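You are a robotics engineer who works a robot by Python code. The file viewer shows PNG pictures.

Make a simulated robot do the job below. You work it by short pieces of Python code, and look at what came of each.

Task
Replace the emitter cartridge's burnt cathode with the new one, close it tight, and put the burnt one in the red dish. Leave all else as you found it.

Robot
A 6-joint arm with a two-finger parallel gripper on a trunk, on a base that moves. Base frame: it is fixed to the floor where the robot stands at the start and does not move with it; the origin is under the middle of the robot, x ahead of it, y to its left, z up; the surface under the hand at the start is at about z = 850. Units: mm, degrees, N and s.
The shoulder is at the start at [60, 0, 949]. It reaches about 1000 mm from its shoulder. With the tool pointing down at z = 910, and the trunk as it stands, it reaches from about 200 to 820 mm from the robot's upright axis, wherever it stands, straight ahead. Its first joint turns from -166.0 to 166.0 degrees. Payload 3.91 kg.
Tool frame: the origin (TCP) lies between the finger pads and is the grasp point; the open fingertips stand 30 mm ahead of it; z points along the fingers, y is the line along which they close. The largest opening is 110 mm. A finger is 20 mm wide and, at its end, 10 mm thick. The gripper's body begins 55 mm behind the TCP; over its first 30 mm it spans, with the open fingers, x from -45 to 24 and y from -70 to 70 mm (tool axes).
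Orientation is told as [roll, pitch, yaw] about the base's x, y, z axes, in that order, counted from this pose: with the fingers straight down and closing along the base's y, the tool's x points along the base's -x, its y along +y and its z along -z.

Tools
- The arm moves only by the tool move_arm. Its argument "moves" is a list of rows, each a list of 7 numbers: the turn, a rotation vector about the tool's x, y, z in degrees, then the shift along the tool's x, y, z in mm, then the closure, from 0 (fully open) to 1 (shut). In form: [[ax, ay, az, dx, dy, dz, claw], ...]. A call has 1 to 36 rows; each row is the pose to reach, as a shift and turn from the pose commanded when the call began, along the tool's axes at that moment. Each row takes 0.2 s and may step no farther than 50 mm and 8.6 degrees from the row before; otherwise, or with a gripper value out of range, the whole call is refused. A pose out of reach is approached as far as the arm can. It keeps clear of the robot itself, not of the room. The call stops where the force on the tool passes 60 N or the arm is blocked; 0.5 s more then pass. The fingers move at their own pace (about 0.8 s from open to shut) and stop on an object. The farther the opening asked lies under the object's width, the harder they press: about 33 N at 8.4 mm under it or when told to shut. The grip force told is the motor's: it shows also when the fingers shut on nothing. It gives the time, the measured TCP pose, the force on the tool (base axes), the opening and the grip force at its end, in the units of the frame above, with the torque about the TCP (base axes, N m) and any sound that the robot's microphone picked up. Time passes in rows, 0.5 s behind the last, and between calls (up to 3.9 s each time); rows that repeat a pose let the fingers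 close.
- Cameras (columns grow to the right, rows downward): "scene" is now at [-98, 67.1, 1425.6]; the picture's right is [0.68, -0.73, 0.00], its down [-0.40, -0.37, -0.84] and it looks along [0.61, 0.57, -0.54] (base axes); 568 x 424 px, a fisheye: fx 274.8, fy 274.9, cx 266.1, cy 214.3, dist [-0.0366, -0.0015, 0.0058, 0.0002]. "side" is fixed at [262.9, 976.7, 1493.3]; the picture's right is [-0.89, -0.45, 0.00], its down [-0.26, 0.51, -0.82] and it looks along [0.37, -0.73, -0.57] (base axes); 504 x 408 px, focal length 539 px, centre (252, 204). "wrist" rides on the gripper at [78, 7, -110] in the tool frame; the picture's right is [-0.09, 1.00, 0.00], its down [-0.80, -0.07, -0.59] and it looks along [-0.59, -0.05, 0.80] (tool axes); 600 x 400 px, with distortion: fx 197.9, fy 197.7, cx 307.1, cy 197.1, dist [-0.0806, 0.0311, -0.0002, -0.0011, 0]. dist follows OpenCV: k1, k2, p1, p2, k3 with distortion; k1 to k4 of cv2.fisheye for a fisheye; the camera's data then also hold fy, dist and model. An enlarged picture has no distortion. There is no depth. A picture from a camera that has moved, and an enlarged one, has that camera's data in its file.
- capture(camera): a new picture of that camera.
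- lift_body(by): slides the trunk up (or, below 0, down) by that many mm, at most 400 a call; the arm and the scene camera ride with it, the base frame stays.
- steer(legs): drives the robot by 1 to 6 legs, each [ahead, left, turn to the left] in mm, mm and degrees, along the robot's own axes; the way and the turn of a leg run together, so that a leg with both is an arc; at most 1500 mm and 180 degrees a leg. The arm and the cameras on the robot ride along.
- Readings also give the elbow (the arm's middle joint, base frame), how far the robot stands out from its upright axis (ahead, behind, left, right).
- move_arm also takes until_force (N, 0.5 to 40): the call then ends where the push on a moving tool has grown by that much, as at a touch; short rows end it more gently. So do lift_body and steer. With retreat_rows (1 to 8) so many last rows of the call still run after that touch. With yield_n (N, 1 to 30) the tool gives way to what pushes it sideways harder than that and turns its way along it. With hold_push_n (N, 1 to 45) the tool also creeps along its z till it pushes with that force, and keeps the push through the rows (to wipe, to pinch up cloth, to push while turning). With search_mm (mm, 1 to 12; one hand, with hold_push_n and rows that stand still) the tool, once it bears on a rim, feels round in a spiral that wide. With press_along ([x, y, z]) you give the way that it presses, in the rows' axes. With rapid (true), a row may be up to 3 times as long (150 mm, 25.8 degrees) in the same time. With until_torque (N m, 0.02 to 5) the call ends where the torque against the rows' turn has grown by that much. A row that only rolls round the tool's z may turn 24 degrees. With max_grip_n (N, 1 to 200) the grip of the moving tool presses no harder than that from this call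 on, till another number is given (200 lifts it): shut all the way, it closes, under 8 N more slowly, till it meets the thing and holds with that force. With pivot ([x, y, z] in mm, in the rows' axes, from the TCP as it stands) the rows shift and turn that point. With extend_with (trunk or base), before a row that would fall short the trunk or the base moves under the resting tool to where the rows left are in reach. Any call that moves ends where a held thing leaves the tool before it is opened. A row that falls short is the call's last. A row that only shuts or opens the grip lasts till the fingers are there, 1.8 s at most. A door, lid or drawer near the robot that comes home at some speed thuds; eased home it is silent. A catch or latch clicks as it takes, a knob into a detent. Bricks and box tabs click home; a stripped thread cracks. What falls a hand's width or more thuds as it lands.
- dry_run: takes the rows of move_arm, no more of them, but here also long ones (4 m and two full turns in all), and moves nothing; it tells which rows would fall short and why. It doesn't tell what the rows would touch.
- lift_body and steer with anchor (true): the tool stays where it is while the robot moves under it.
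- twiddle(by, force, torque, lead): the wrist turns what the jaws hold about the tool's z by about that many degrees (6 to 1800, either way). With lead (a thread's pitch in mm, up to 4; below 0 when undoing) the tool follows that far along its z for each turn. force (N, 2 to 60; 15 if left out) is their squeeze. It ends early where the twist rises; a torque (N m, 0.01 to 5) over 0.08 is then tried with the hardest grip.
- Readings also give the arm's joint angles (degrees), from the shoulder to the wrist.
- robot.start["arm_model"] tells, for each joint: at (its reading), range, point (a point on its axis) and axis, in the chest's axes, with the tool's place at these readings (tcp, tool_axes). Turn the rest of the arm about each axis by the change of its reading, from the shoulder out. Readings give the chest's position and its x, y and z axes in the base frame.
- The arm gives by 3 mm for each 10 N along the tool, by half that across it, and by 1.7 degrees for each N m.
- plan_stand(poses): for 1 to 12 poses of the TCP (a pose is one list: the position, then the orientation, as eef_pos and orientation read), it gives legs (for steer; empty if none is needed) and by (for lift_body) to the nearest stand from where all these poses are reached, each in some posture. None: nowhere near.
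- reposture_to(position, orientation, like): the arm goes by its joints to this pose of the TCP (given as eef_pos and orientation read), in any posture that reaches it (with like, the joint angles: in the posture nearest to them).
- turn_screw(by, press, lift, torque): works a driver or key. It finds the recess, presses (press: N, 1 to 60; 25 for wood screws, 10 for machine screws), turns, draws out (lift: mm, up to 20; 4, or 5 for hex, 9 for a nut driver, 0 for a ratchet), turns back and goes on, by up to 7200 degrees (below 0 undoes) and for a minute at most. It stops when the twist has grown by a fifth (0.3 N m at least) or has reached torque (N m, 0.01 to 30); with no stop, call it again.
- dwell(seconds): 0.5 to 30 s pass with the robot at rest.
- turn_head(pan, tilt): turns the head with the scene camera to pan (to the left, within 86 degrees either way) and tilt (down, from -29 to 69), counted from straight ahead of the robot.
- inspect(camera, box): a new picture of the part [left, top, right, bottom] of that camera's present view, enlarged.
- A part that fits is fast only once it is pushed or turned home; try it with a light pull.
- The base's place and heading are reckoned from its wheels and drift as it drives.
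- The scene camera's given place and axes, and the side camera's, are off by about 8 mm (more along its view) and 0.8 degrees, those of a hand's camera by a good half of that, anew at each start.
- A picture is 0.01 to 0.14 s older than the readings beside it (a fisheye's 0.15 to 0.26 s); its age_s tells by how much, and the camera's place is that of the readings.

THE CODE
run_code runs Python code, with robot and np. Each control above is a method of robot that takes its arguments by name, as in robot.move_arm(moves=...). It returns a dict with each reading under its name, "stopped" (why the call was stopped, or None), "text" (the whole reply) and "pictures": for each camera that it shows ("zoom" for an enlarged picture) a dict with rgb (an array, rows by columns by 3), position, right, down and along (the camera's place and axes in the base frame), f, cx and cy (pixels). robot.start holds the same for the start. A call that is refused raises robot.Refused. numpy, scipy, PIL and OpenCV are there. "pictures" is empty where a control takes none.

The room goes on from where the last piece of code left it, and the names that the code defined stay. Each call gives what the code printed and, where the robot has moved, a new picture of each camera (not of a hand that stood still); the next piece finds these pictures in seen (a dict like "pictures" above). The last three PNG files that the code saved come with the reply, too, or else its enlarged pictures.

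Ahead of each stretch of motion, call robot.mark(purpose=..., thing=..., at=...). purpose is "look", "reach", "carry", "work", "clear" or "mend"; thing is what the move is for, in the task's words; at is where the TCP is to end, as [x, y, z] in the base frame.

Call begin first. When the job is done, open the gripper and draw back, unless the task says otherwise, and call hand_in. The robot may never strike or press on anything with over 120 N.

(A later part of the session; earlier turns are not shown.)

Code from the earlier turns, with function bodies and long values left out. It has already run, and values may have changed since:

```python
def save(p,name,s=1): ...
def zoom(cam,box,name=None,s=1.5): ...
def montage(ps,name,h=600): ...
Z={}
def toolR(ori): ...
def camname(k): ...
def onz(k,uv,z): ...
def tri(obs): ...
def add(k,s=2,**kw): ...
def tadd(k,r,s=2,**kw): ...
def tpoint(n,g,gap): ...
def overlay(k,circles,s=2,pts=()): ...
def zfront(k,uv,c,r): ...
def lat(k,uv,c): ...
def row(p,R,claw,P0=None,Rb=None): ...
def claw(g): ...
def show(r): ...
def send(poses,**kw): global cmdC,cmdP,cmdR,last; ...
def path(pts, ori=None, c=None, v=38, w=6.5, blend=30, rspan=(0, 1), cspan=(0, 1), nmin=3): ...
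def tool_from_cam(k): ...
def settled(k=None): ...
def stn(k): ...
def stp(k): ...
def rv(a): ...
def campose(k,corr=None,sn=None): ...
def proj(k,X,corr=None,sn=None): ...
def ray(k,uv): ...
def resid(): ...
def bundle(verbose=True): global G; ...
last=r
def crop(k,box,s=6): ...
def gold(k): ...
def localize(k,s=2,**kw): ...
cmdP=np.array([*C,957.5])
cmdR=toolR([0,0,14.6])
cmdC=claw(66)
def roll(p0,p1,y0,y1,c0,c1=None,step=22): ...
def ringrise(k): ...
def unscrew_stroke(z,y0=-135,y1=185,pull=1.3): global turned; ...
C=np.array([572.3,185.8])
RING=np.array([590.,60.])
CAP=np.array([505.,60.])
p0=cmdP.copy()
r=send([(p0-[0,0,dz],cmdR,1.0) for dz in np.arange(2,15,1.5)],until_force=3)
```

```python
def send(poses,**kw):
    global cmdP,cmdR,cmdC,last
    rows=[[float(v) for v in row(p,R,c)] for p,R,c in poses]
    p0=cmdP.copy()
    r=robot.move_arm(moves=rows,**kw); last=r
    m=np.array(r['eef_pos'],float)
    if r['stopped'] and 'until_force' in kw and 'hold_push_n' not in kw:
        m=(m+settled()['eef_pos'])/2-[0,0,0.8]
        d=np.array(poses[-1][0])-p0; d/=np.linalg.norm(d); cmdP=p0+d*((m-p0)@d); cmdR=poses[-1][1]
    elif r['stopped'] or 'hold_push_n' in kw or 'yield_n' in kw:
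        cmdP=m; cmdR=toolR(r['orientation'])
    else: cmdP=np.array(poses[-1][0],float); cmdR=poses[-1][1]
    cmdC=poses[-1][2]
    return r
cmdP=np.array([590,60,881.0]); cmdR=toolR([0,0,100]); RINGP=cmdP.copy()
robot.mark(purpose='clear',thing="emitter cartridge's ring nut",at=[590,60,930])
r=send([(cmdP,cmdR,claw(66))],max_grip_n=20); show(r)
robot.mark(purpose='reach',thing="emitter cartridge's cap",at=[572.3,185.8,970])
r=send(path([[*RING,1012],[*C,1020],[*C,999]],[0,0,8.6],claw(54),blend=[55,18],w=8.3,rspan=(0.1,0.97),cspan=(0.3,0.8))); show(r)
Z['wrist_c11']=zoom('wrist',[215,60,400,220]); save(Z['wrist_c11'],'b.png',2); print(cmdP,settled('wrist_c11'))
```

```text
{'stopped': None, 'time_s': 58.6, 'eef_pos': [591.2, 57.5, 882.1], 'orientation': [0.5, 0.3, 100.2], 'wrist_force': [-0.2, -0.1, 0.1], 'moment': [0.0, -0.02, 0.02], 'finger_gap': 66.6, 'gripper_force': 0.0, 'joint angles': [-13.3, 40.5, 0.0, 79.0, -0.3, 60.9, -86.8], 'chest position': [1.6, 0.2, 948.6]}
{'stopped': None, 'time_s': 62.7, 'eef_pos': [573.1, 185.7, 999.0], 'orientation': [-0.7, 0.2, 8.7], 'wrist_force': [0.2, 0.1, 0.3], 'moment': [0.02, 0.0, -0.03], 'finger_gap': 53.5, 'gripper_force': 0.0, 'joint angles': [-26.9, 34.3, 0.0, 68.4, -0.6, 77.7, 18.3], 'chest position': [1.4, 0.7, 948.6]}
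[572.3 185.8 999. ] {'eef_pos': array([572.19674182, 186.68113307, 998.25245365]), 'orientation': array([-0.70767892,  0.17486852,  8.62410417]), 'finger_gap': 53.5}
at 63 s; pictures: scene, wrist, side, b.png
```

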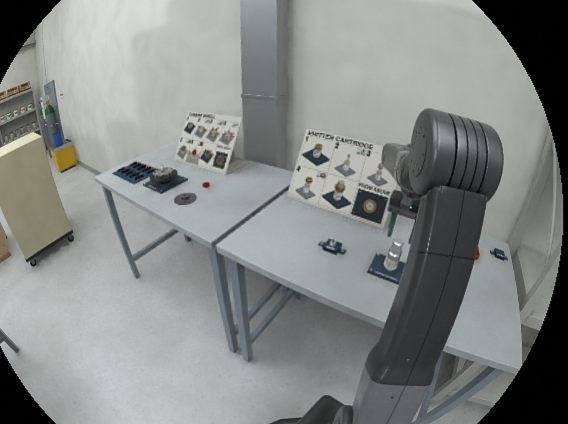

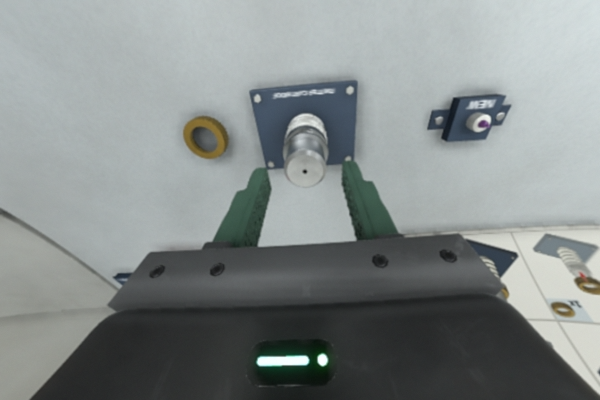

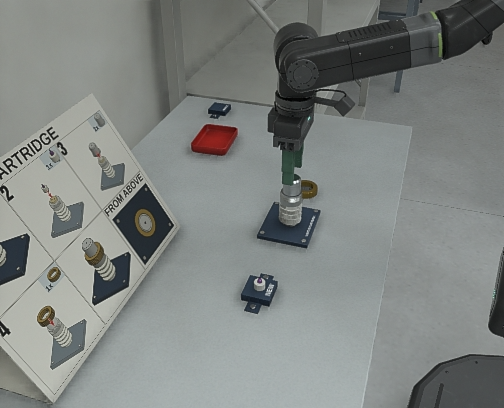

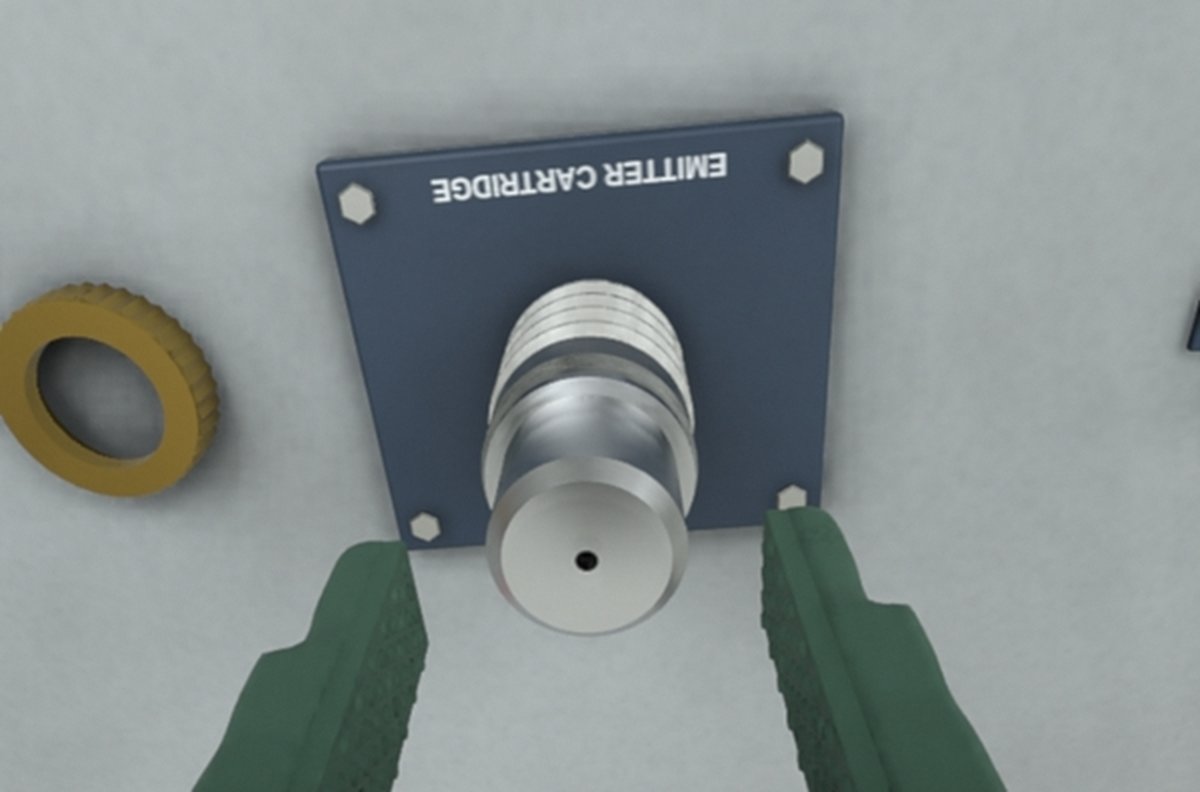

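```python
t,R=localize('wrist_c11',NL=(806.5,161),NR=(357.5,203),FR=(425.5,527))
print('cap',onz('wrist_c11',np.array((586.5,561))/2,962.7))
pg=np.array([572.4,186.0,969.5])
poses=path([pg],[0.3,-0.1,8.6],claw(44),v=15); r=send(poses+[(pg,poses[-1][1],1.0)],max_grip_n=15); show(r)
Z['wrist_c12']=zoom('wrist',[215,75,400,235]); save(Z['wrist_c12'],'a.png',2); print(cmdP,settled('wrist_c12'))
if 30<r['finger_gap']<36:
    robot.mark(purpose='carry',thing="emitter cartridge's cap",at=[505,60,888])
    p0=cmdP.copy()
    r=send([(p0+[0,0,dz],cmdR,1.0) for dz in (1,3,6,10,15,20,25,30,35,39)],until_force=6); show(r)
    Z['side_c13']=zoom('side',[255,150,325,215]); save(Z['side_c13'],'b.png',2)
    Z['wrist_c13']=zoom('wrist',[215,60,400,220]); save(Z['wrist_c13'],'c.png',2); print(cmdP,settled('wrist_c13'))
```

```text
loc wrist_c11 tool [572.55 186.61 998.34] ori [-0.71  0.18  8.64] tips [572.52 186.23 968.34] noise [-0.    0.    0.02  0.36 -0.07  0.09] maxres 0.49
cap [572.27095403 185.76288032 962.7       ]
{'stopped': None, 'time_s': 64.7, 'eef_pos': [573.1, 184.8, 969.5], 'orientation': [0.1, 0.2, 8.8], 'wrist_force': [2.3, -0.2, 2.1], 'moment': [0.03, -0.04, -0.02], 'finger_gap': 33.1, 'gripper_force': 13.0, 'joint angles': [-26.6, 35.8, 0.0, 70.9, 0.1, 73.3, 17.8], 'chest position': [1.4, 0.6, 948.6]}
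[572.4 186.  969.5] {'eef_pos': array([573.66915998, 186.2055361 , 969.20710054]), 'orientation': array([0.09147434, 0.0610486 , 8.82392377]), 'finger_gap': 33.1}
{'stopped': None, 'time_s': 67.1, 'eef_pos': [574.9, 184.8, 1008.9], 'orientation': [0.1, 0.3, 8.8], 'wrist_force': [-0.3, -0.5, -0.8], 'moment': [-0.01, 0.01, 0.0], 'finger_gap': 33.1, 'gripper_force': 13.0, 'joint angles': [-26.7, 33.8, 0.0, 67.4, 0.1, 78.9, 17.9], 'chest position': [1.4, 0.6, 948.6]}
[ 572.4  186.  1008.5] {'eef_pos': array([ 572.63243501,  185.40744742, 1008.0014036 ]), 'orientation': array([0.09787601, 0.13421833, 8.68858774]), 'finger_gap': 33.1}
at 67 s; pictures: scene, wrist, side, a.png, b.png, c.png
```

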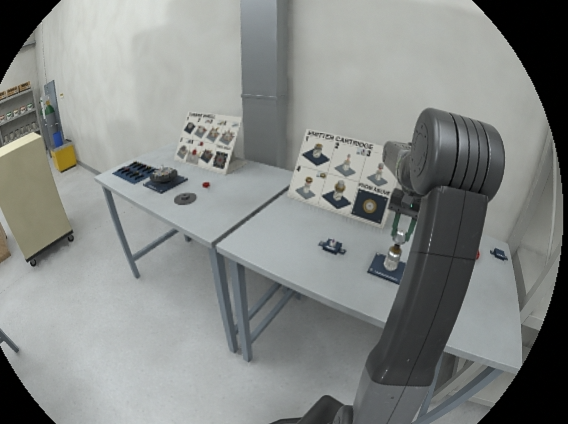

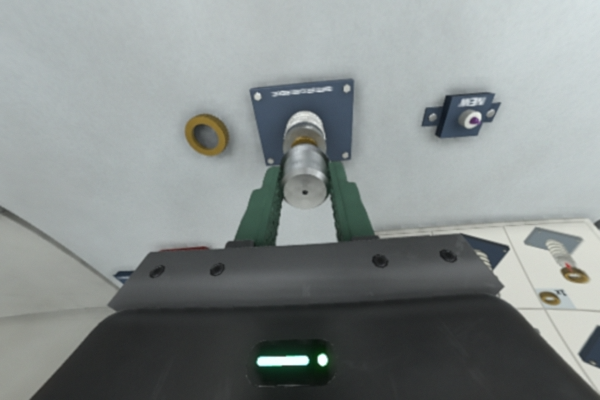

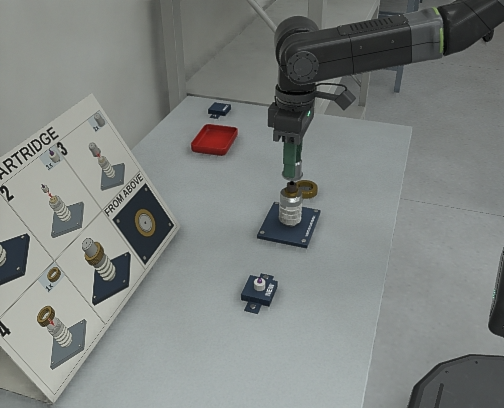

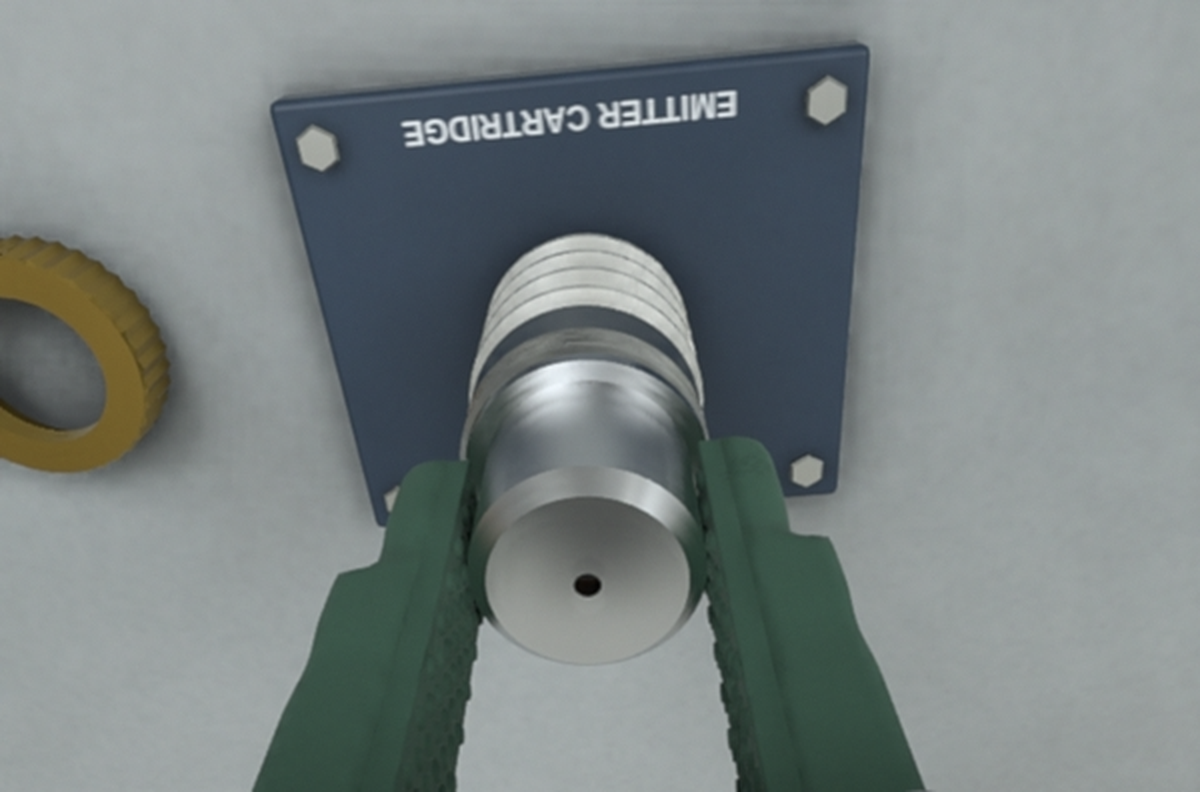

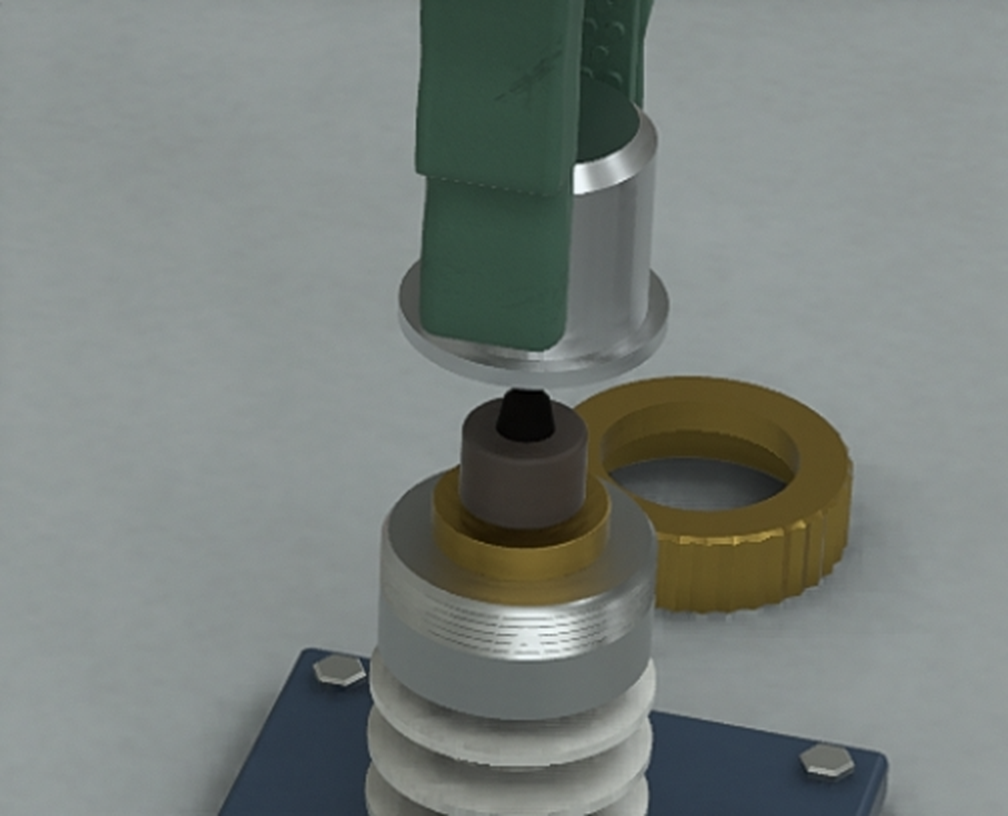

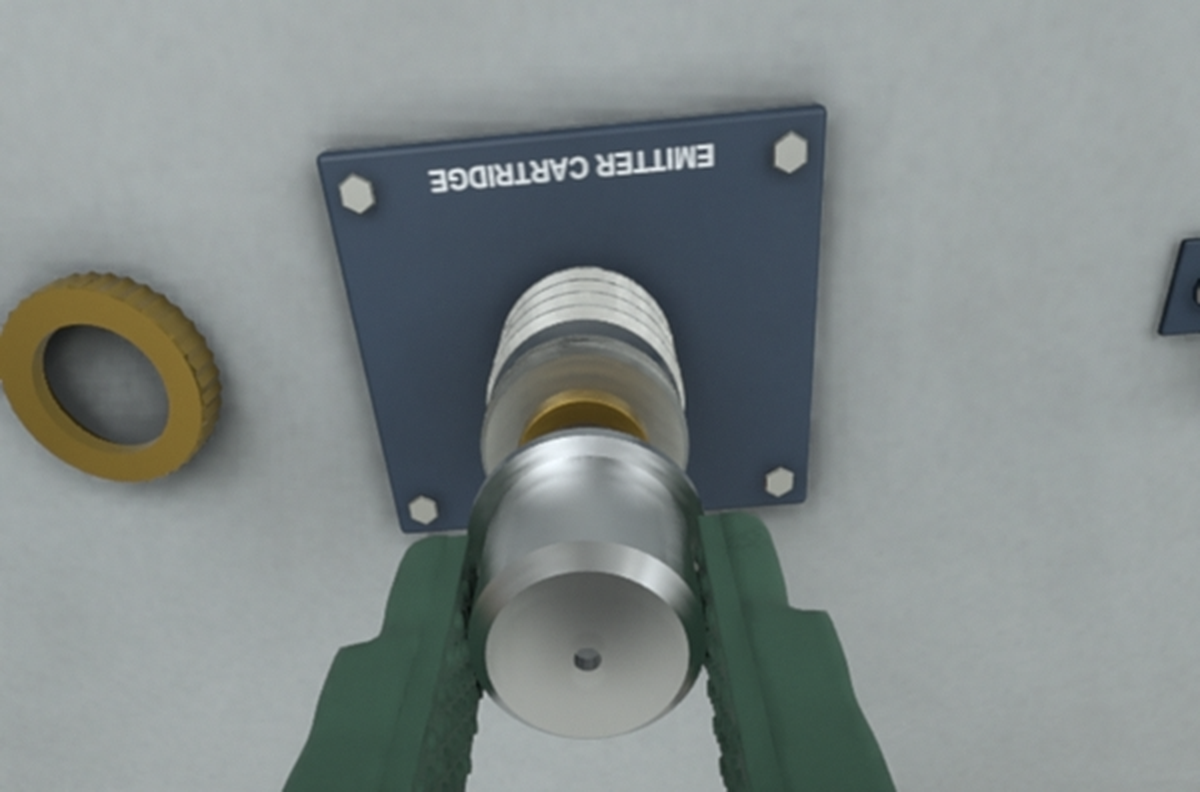

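```python
CT=np.array([572.7,185.7])
t12,R12=localize('wrist_c12',NL=(827.5,100),NR=(318.5,148),FL=(807,470.5))
t13,R13=localize('wrist_c13',NL=(791,152.5),NR=(357,193.5),FR=(423,510),FL=(779.5,482))
k='side_c13'
print('boss',lat(k,(433,520),CT),lat(k,(610,520),CT),'cath',lat(k,(461,460),CT),lat(k,(588,460),CT),'flange',lat(k,(398,300),CT),lat(k,(669,300),CT),'thread',lat(k,(381,560),CT),lat(k,(657,560),CT))
print('collar top',zfront(k,(519,604),CT,20.3),'boss',zfront(k,(520,579),CT,13.3),zfront(k,(521,548),CT,13.3),'cath',zfront(k,(522,530),CT,9.5),zfront(k,(524,462),CT,9.5),'cap bottom',zfront(k,(532,388),CT,19.9))
```

```text
loc wrist_c12 tool [573.35 186.23 969.58] ori [0.11 0.05 8.77] tips [573.31 186.29 939.58] noise [ 0.02 -0.01 -0.05 -0.32  0.03  0.37] maxres 0.71
loc wrist_c13 tool [ 573.12  186.51 1008.28] ori [0.11 0.12 8.73] tips [573.05 186.56 978.28] noise [ 0.02 -0.01  0.04  0.48  1.1   0.28] maxres 1.1
boss 13.232882454122425 -13.587128518319775 cath 9.388127820065497 -9.739179865535819 flange 19.8122687306077 -20.338754637015395 thread 20.911907324807352 -21.07449779511812
collar top 929.0162149691157 boss 928.8058648785241 934.4294145453606 cath 935.1502927652942 947.3698158627373 cap bottom 967.124321715285
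at 67 s; pictures: none, as the robot has not moved
```

```python
r=send(path([[*CAP,1012],[*CAP,896]],[0.1,-0.1,8.6],blend=[55])); show(r)
p0=cmdP.copy()
r=send([(p0-[0,0,dz],cmdR,1.0) for dz in np.arange(2,14,1.5)],until_force=3); show(r)
CAPP=cmdP.copy(); print(cmdP,settled())
Z['side_r14']=zoom('side',[310,160,380,225]); save(Z['side_r14'],'a.png',2)
```

```text
{'stopped': None, 'time_s': 70.2, 'eef_pos': [506.0, 60.8, 897.4], 'orientation': [-0.2, -0.1, 8.8], 'wrist_force': [0.5, -0.2, -1.3], 'moment': [-0.02, 0.01, 0.02], 'finger_gap': 33.0, 'gripper_force': 13.3, 'joint angles': [-16.1, 30.3, 0.0, 93.8, -0.3, 55.7, 7.4], 'chest position': [1.3, 0.3, 948.6]}
{'stopped': "stopped in row 6: the force on the tool changed by as much as was asked; the commanded pose now lies on the row's line, as far along as the tool got", 'time_s': 71.9, 'eef_pos': [506.5, 57.5, 889.2], 'orientation': [-0.2, -0.1, 8.8], 'wrist_force': [0.4, 0.1, -0.9], 'moment': [-0.01, 0.01, -0.02], 'finger_gap': 33.0, 'gripper_force': 12.8, 'joint angles': [-15.8, 31.0, 0.0, 94.1, -0.3, 54.8, 7.2], 'chest position': [1.3, 0.2, 948.6]}
[505.          60.         888.12464801] {'eef_pos': array([505.27604887,  59.30821388, 888.64929602]), 'orientation': array([-0.18365761, -0.16385978,  8.72867934]), 'finger_gap': 33.0}
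at 72 s; pictures: scene, wrist, side, a.png
```

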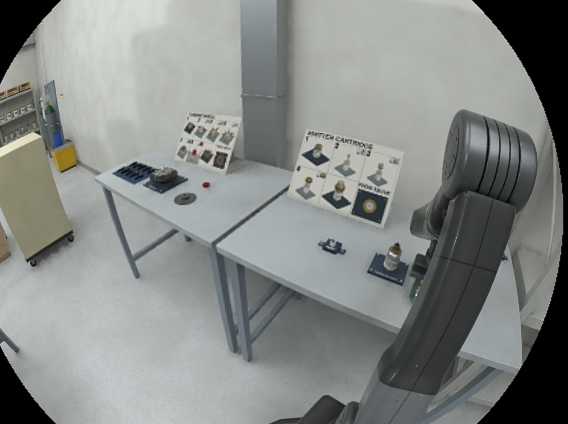

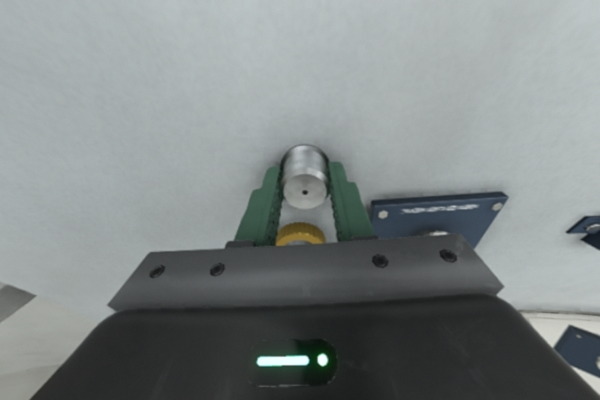

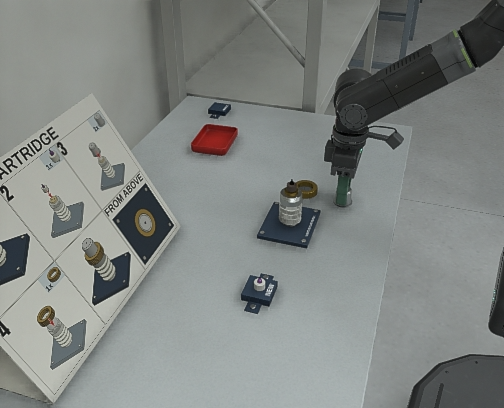

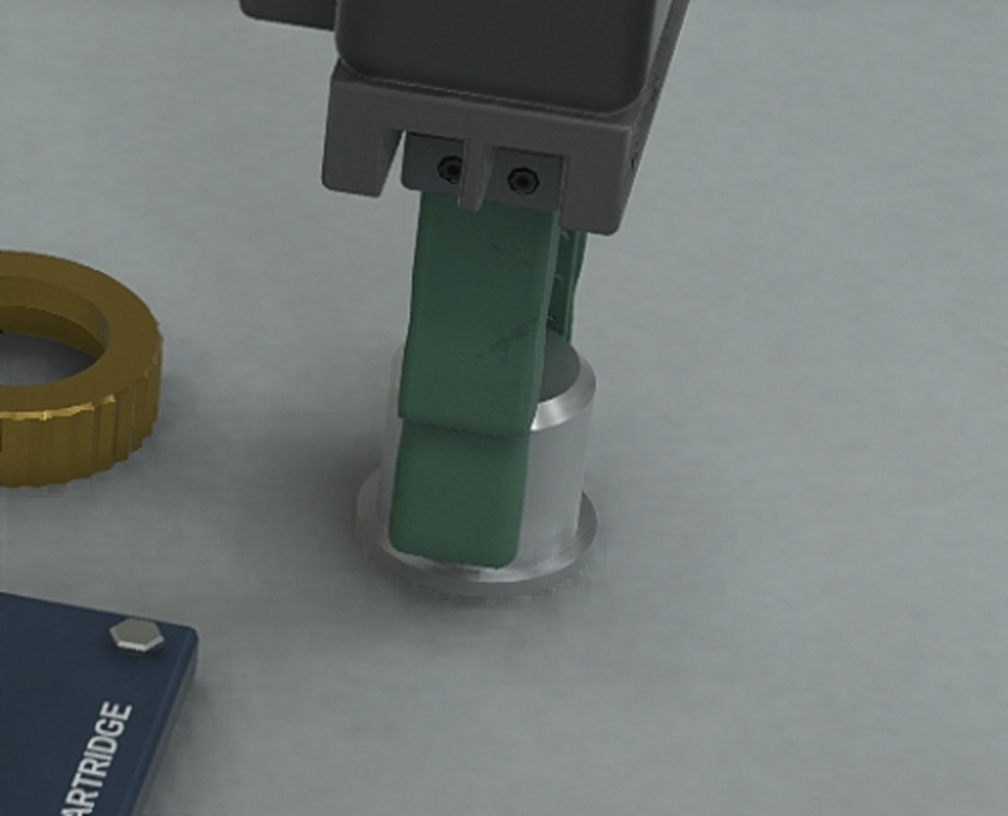

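```python
robot.mark(purpose='clear',thing="emitter cartridge's cap",at=[505,60,930])
r=send([(cmdP,cmdR,claw(48))]); show(r)
robot.mark(purpose='reach',thing="burnt cathode",at=[572.4,185.7,967])
r=send(path([[*CAP,1005],[572.3,185.6,1018],[572.3,185.6,966.8]],[0.1,-0.1,8.6],claw(34),blend=[60,25],cspan=(0.4,0.85))); show(r)
Z['wrist_c15']=zoom('wrist',[215,75,400,235]); save(Z['wrist_c15'],'b.png',2); print(cmdP,settled('wrist_c15'))
Z['side_c15']=zoom('side',[255,150,325,215]); save(Z['side_c15'],'a.png',2)
```

```text
{'stopped': None, 'time_s': 72.8, 'eef_pos': [507.4, 59.2, 890.1], 'orientation': [-0.2, 0.0, 8.8], 'wrist_force': [0.3, 0.7, 0.1], 'moment': [0.0, -0.03, 0.04], 'finger_gap': 48.3, 'gripper_force': 0.1, 'joint angles': [-15.9, 31.1, 0.0, 94.0, -0.3, 54.9, 7.3], 'chest position': [1.2, 0.2, 948.6]}
{'stopped': None, 'time_s': 75.8, 'eef_pos': [574.5, 184.3, 968.7], 'orientation': [-0.2, 0.0, 8.6], 'wrist_force': [0.1, -0.6, 0.9], 'moment': [0.02, -0.01, -0.04], 'finger_gap': 33.9, 'gripper_force': 0.1, 'joint angles': [-26.7, 35.8, 0.0, 71.1, -0.2, 73.1, 18.1], 'chest position': [1.4, 0.6, 948.6]}
[572.3 185.6 966.8] {'eef_pos': array([572.78433928, 183.94622311, 968.09050764]), 'orientation': array([-0.25499099, -0.04729661,  8.58029796]), 'finger_gap': 33.9}
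at 76 s; pictures: scene, wrist, side, b.png, a.png
```

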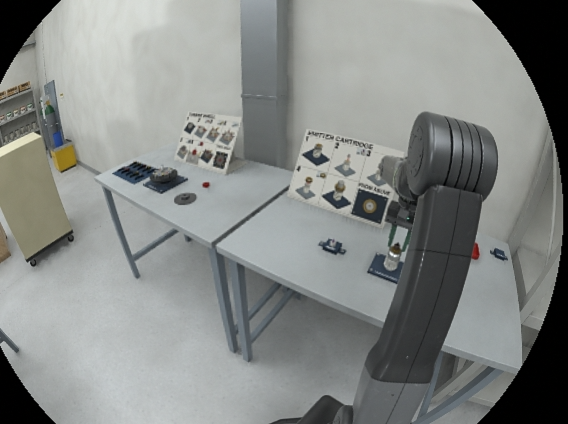

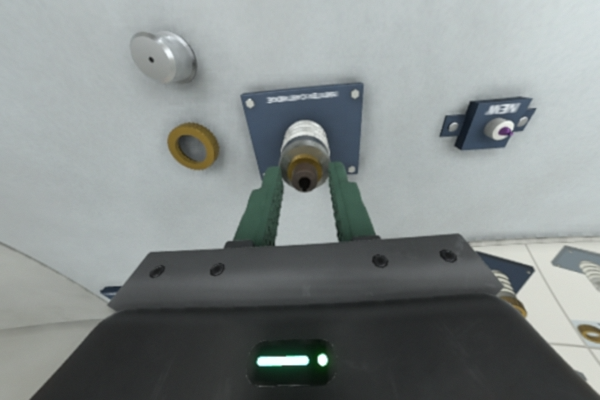

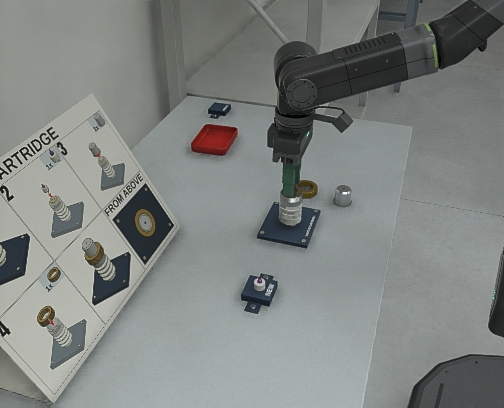

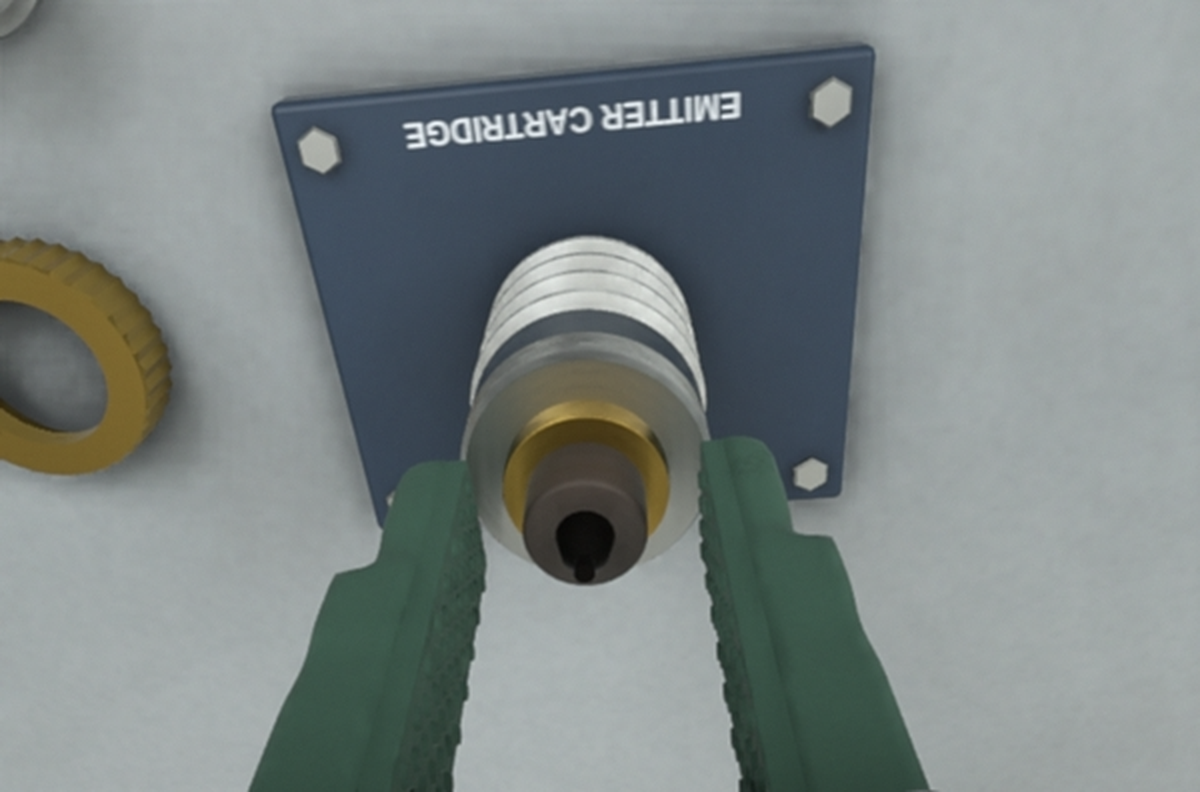

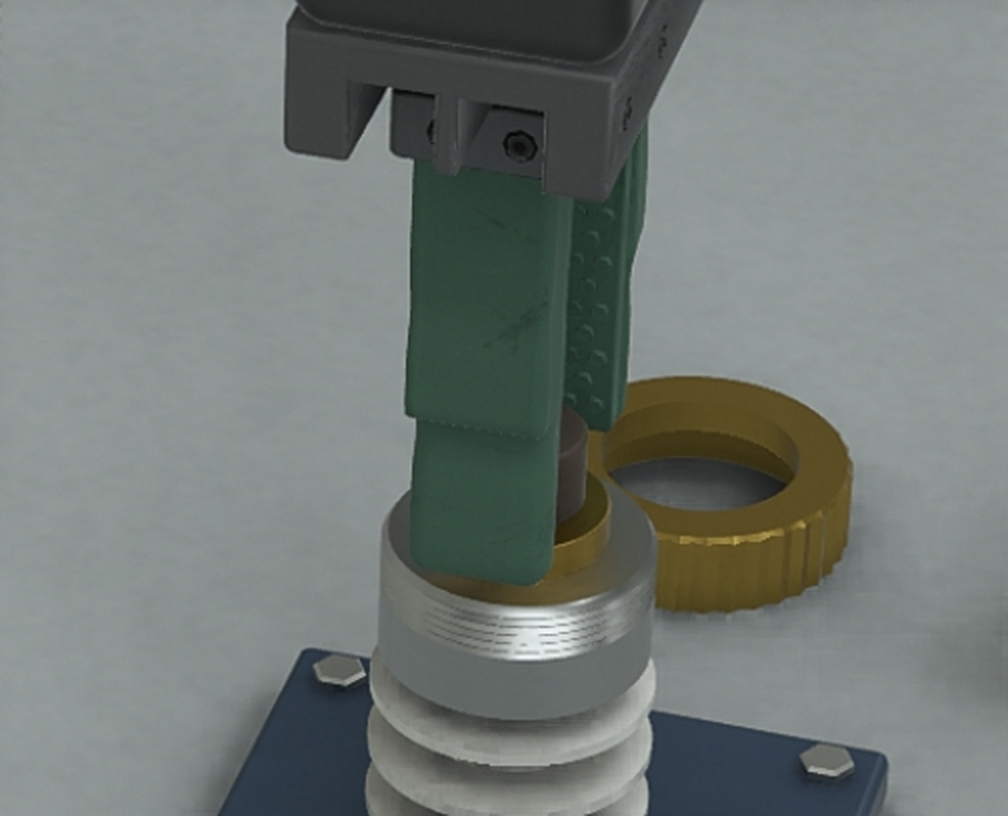

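```python
t15,R15=localize('wrist_c15',NL=(832,102),NR=(320,150),FL=(811,474))
r=send([(cmdP,cmdR,1.0)],max_grip_n=22); show(r)
Z['wrist_c16']=zoom('wrist',[215,75,400,235]); Z['wrist_d16']=zoom('wrist',[260,135,350,205]); save(Z['wrist_d16'],'a.png',2)
SOCK=cmdP.copy()
if 16<r['finger_gap']<21:
    robot.mark(purpose='work',thing="burnt cathode",at=[572.3,185.6,990])
    p0=cmdP.copy()
    r=send([(p0+[0,0,dz],cmdR,1.0) for dz in (1,2.5,4.5,7,10,14,18,23,27)],until_force=22); print(r['text'])
    Z['side_c17']=zoom('side',[255,150,325,215]); save(Z['side_c17'],'b.png',2)
    Z['scene_c17']=zoom('scene',[375,222,420,267]); save(Z['scene_c17'],'c.png',2)
```

```text
loc wrist_c15 tool [572.92 186.17 968.15] ori [-0.23 -0.06  8.61] tips [572.97 186.05 938.15] noise [ 0.03 -0.01  0.03  0.14  2.22  0.06] maxres 2.22
{'stopped': None, 'time_s': 77.2, 'eef_pos': [575.0, 183.8, 968.9], 'orientation': [-0.1, 0.0, 8.6], 'wrist_force': [0.0, 0.1, 0.2], 'moment': [-0.01, 0.01, 0.0], 'finger_gap': 17.7, 'gripper_force': 19.2, 'joint angles': [-26.6, 35.9, 0.0, 71.0, -0.1, 73.1, 17.9], 'chest position': [1.3, 0.6, 948.6]}
time_s: 79.4
eef_pos: [573.2, 185.1, 994.6]
orientation: [-0.1, -0.1, 8.6]
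wrist_force: [-0.2, 0.3, -0.2]
moment: [0.0, 0.0, 0.04]
finger_gap: 17.7
gripper_force: 18.9
joint angles: [-26.7, 34.4, 0.0, 68.9, -0.1, 76.6, 18.0]
elbow: [241.4, 88.4, 1334.1]
joints allow a turn about the tool's z of: [150.0, -190.0]
trunk travel left (down, up): [-364.0, 176.0]
robot x, y, heading: [2.1, -2.0, -0.1]
stands out: [622.0, 280.0, 293.0, 280.0]
chest position: [1.4, 0.6, 948.6]
chest axes: [[1.0, 0.0, -0.0011], [0.0, 1.0, -0.0007], [0.0011, 0.0007, 1.0]]
head pan, tilt: [43.0, 33.0]
at 79 s; pictures: scene, wrist, side, a.png, b.png, c.png
```

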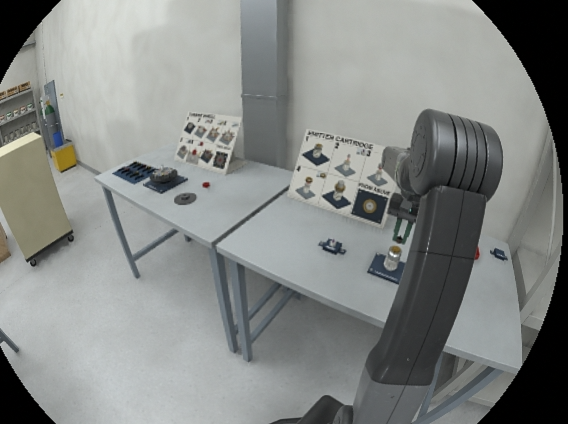

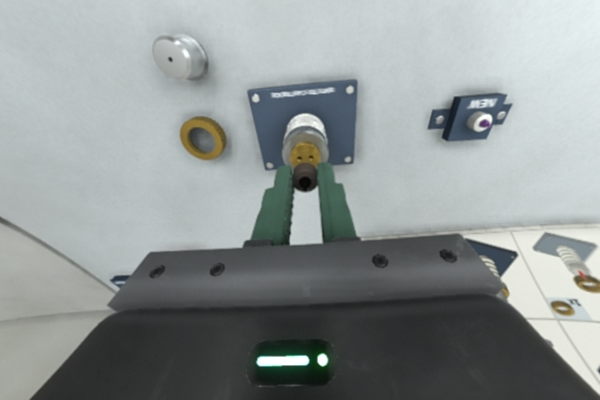

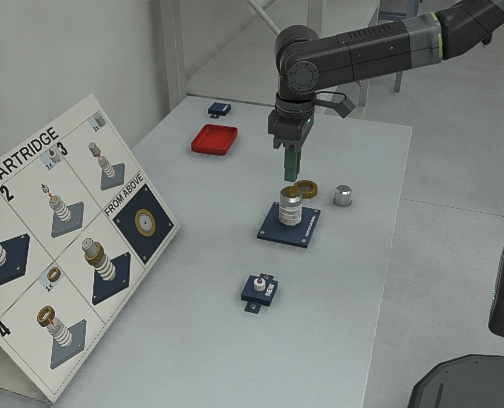

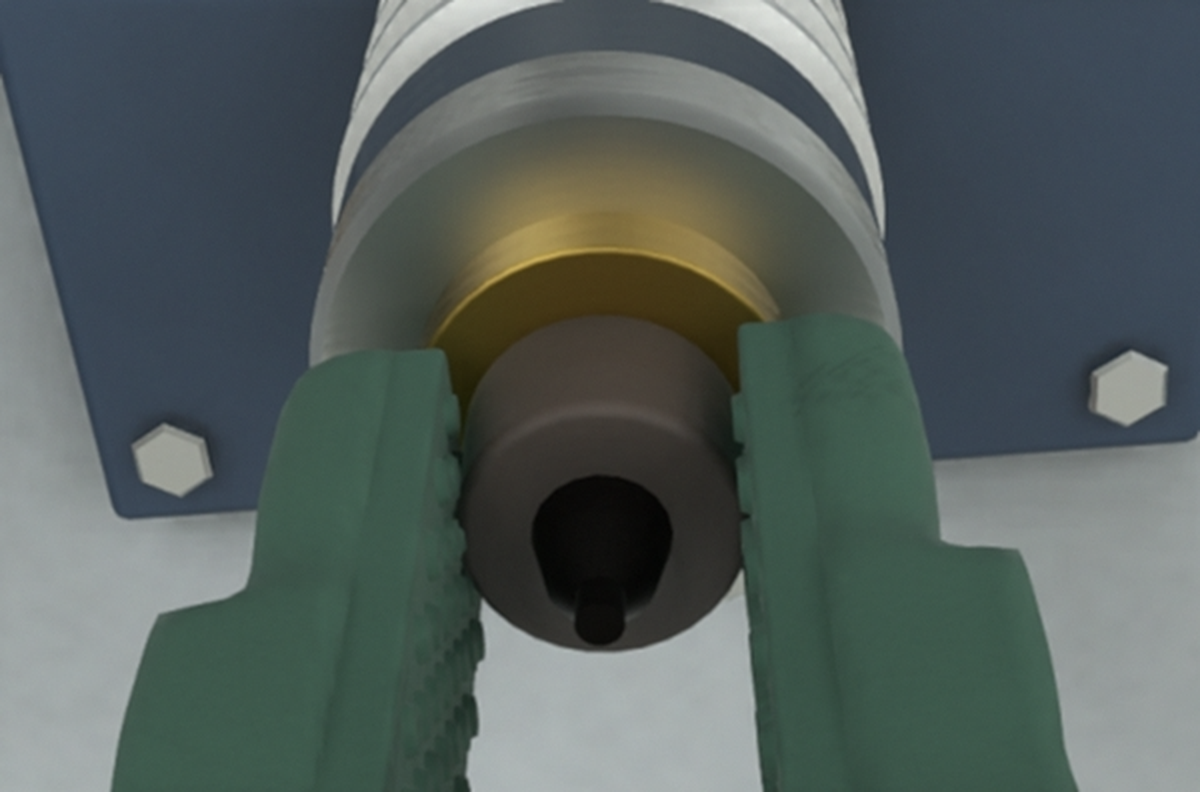

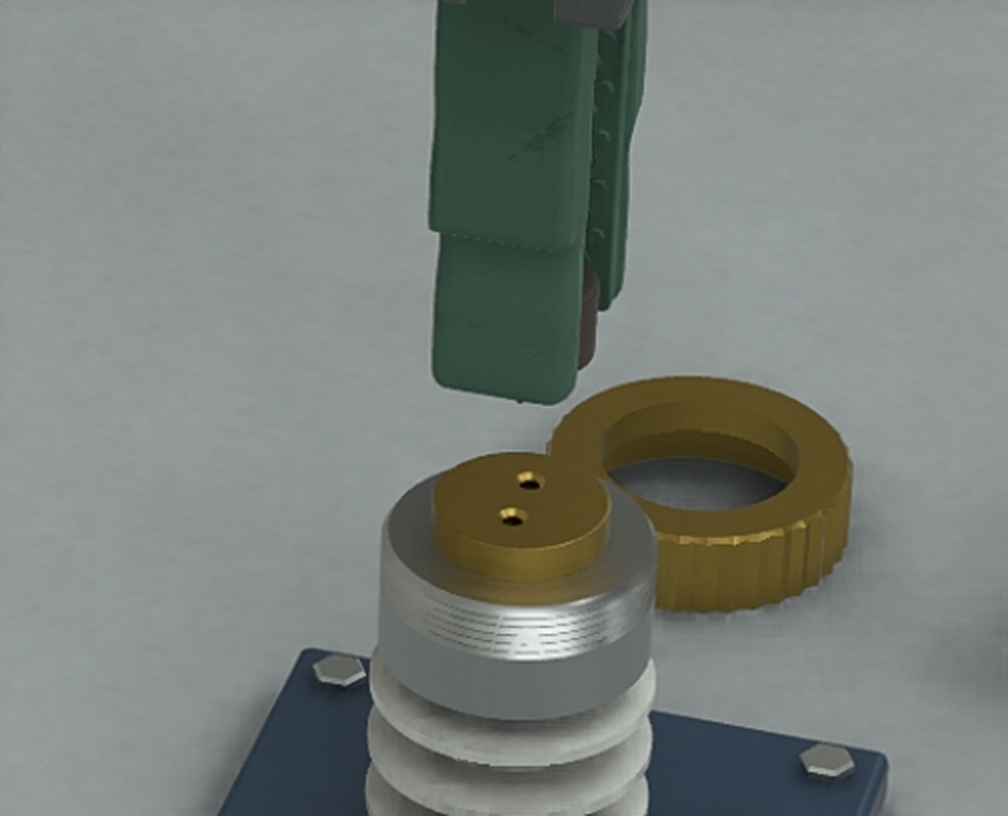

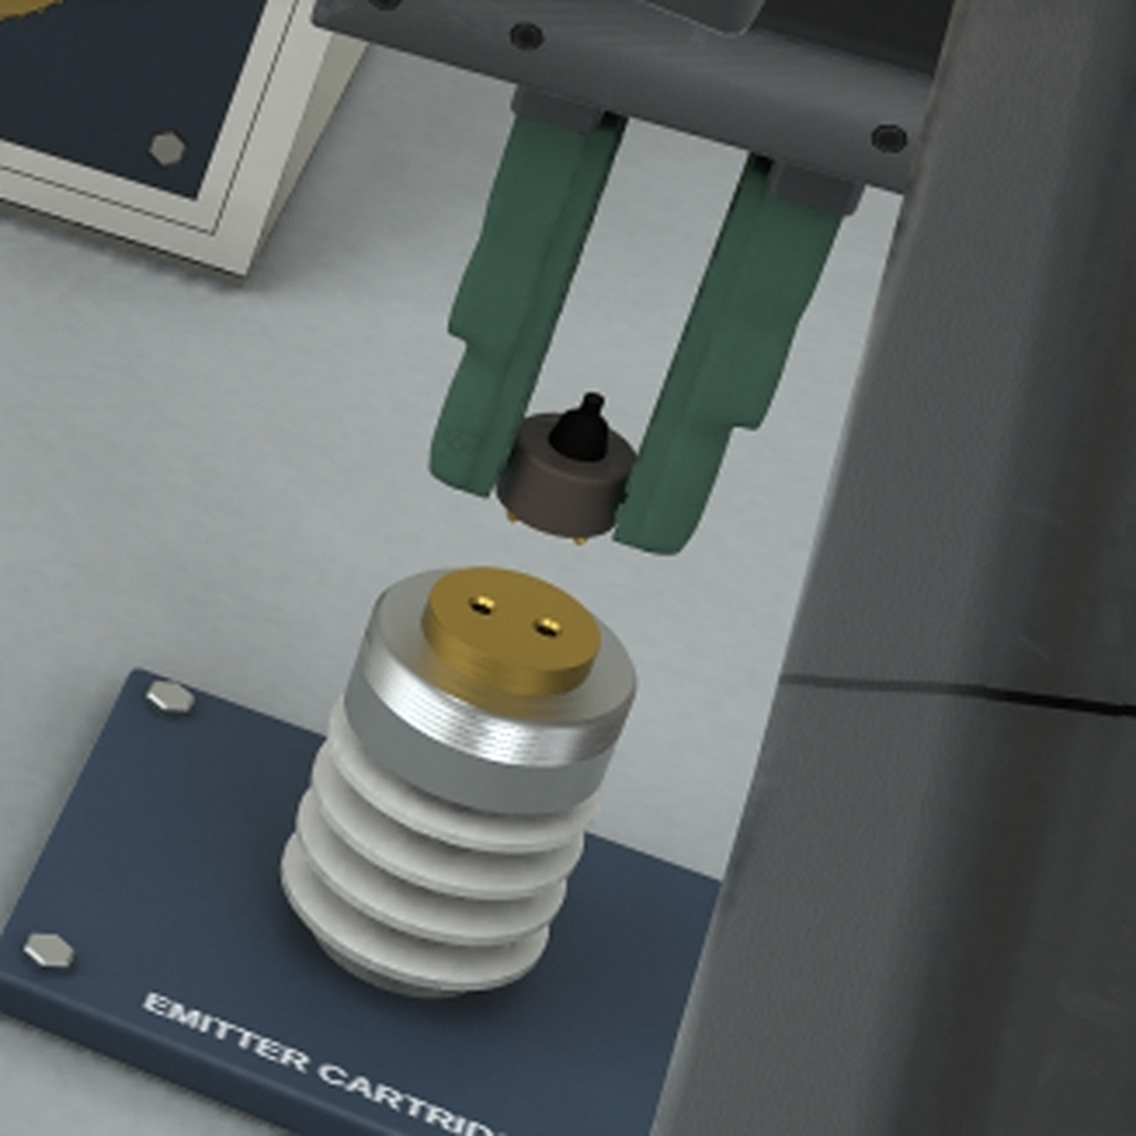

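```python
Z['wrist_c17']=zoom('wrist',[215,60,400,220]); Z['wrist_d17']=zoom('wrist',[260,135,350,205]); save(Z['wrist_c17'],'a.png',2); save(Z['wrist_d17'],'b.png',2)
ha=onz('side_c17',np.array((513,516))/2,934.5); hb=onz('side_c17',np.array((530,481))/2,934.5); print(ha,hb,(ha+hb)/2,np.degrees(np.arctan2(hb[0]-ha[0],ha[1]-hb[1])))
for uv in [(482,605),(547,627),(512,519),(580,542)]: print(onz('scene_c17',np.array(uv)/2,934.5),onz('scene_c17',np.array(uv)/2,954))
for pitch,x in [(-15,850),(-18,855),(-20,858),(-20,868)]:
    print(pitch,x,robot.dry_run(moves=[row([x-15,-44,960],toolR([0,pitch,0]),1),row([x,-44,890],toolR([0,pitch,0]),1)])['text'])
```

```text
[571.96313798 190.59453045 934.5       ] [573.45744674 180.56985127 934.5       ] [572.71029236 185.58219086 934.5       ] 8.478253660322844
[572.23171714 190.83922117 934.5       ] [545.4571661  186.31364446 954.        ]
[573.90403285 180.58169887 934.5       ] [547.06187949 176.47077605 954.        ]
[599.47093132 195.53970431 934.5       ] [571.59525215 190.82411351 954.        ]
[601.0735439  184.49827341 934.5       ] [573.13308013 180.22902552 954.        ]
-15 850 every row is in reach
-18 855 every row is in reach
-20 858 every row is in reach
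-20 868 every row is in reach
at 79 s; pictures: scene, wrist, side, a.png, b.png
```

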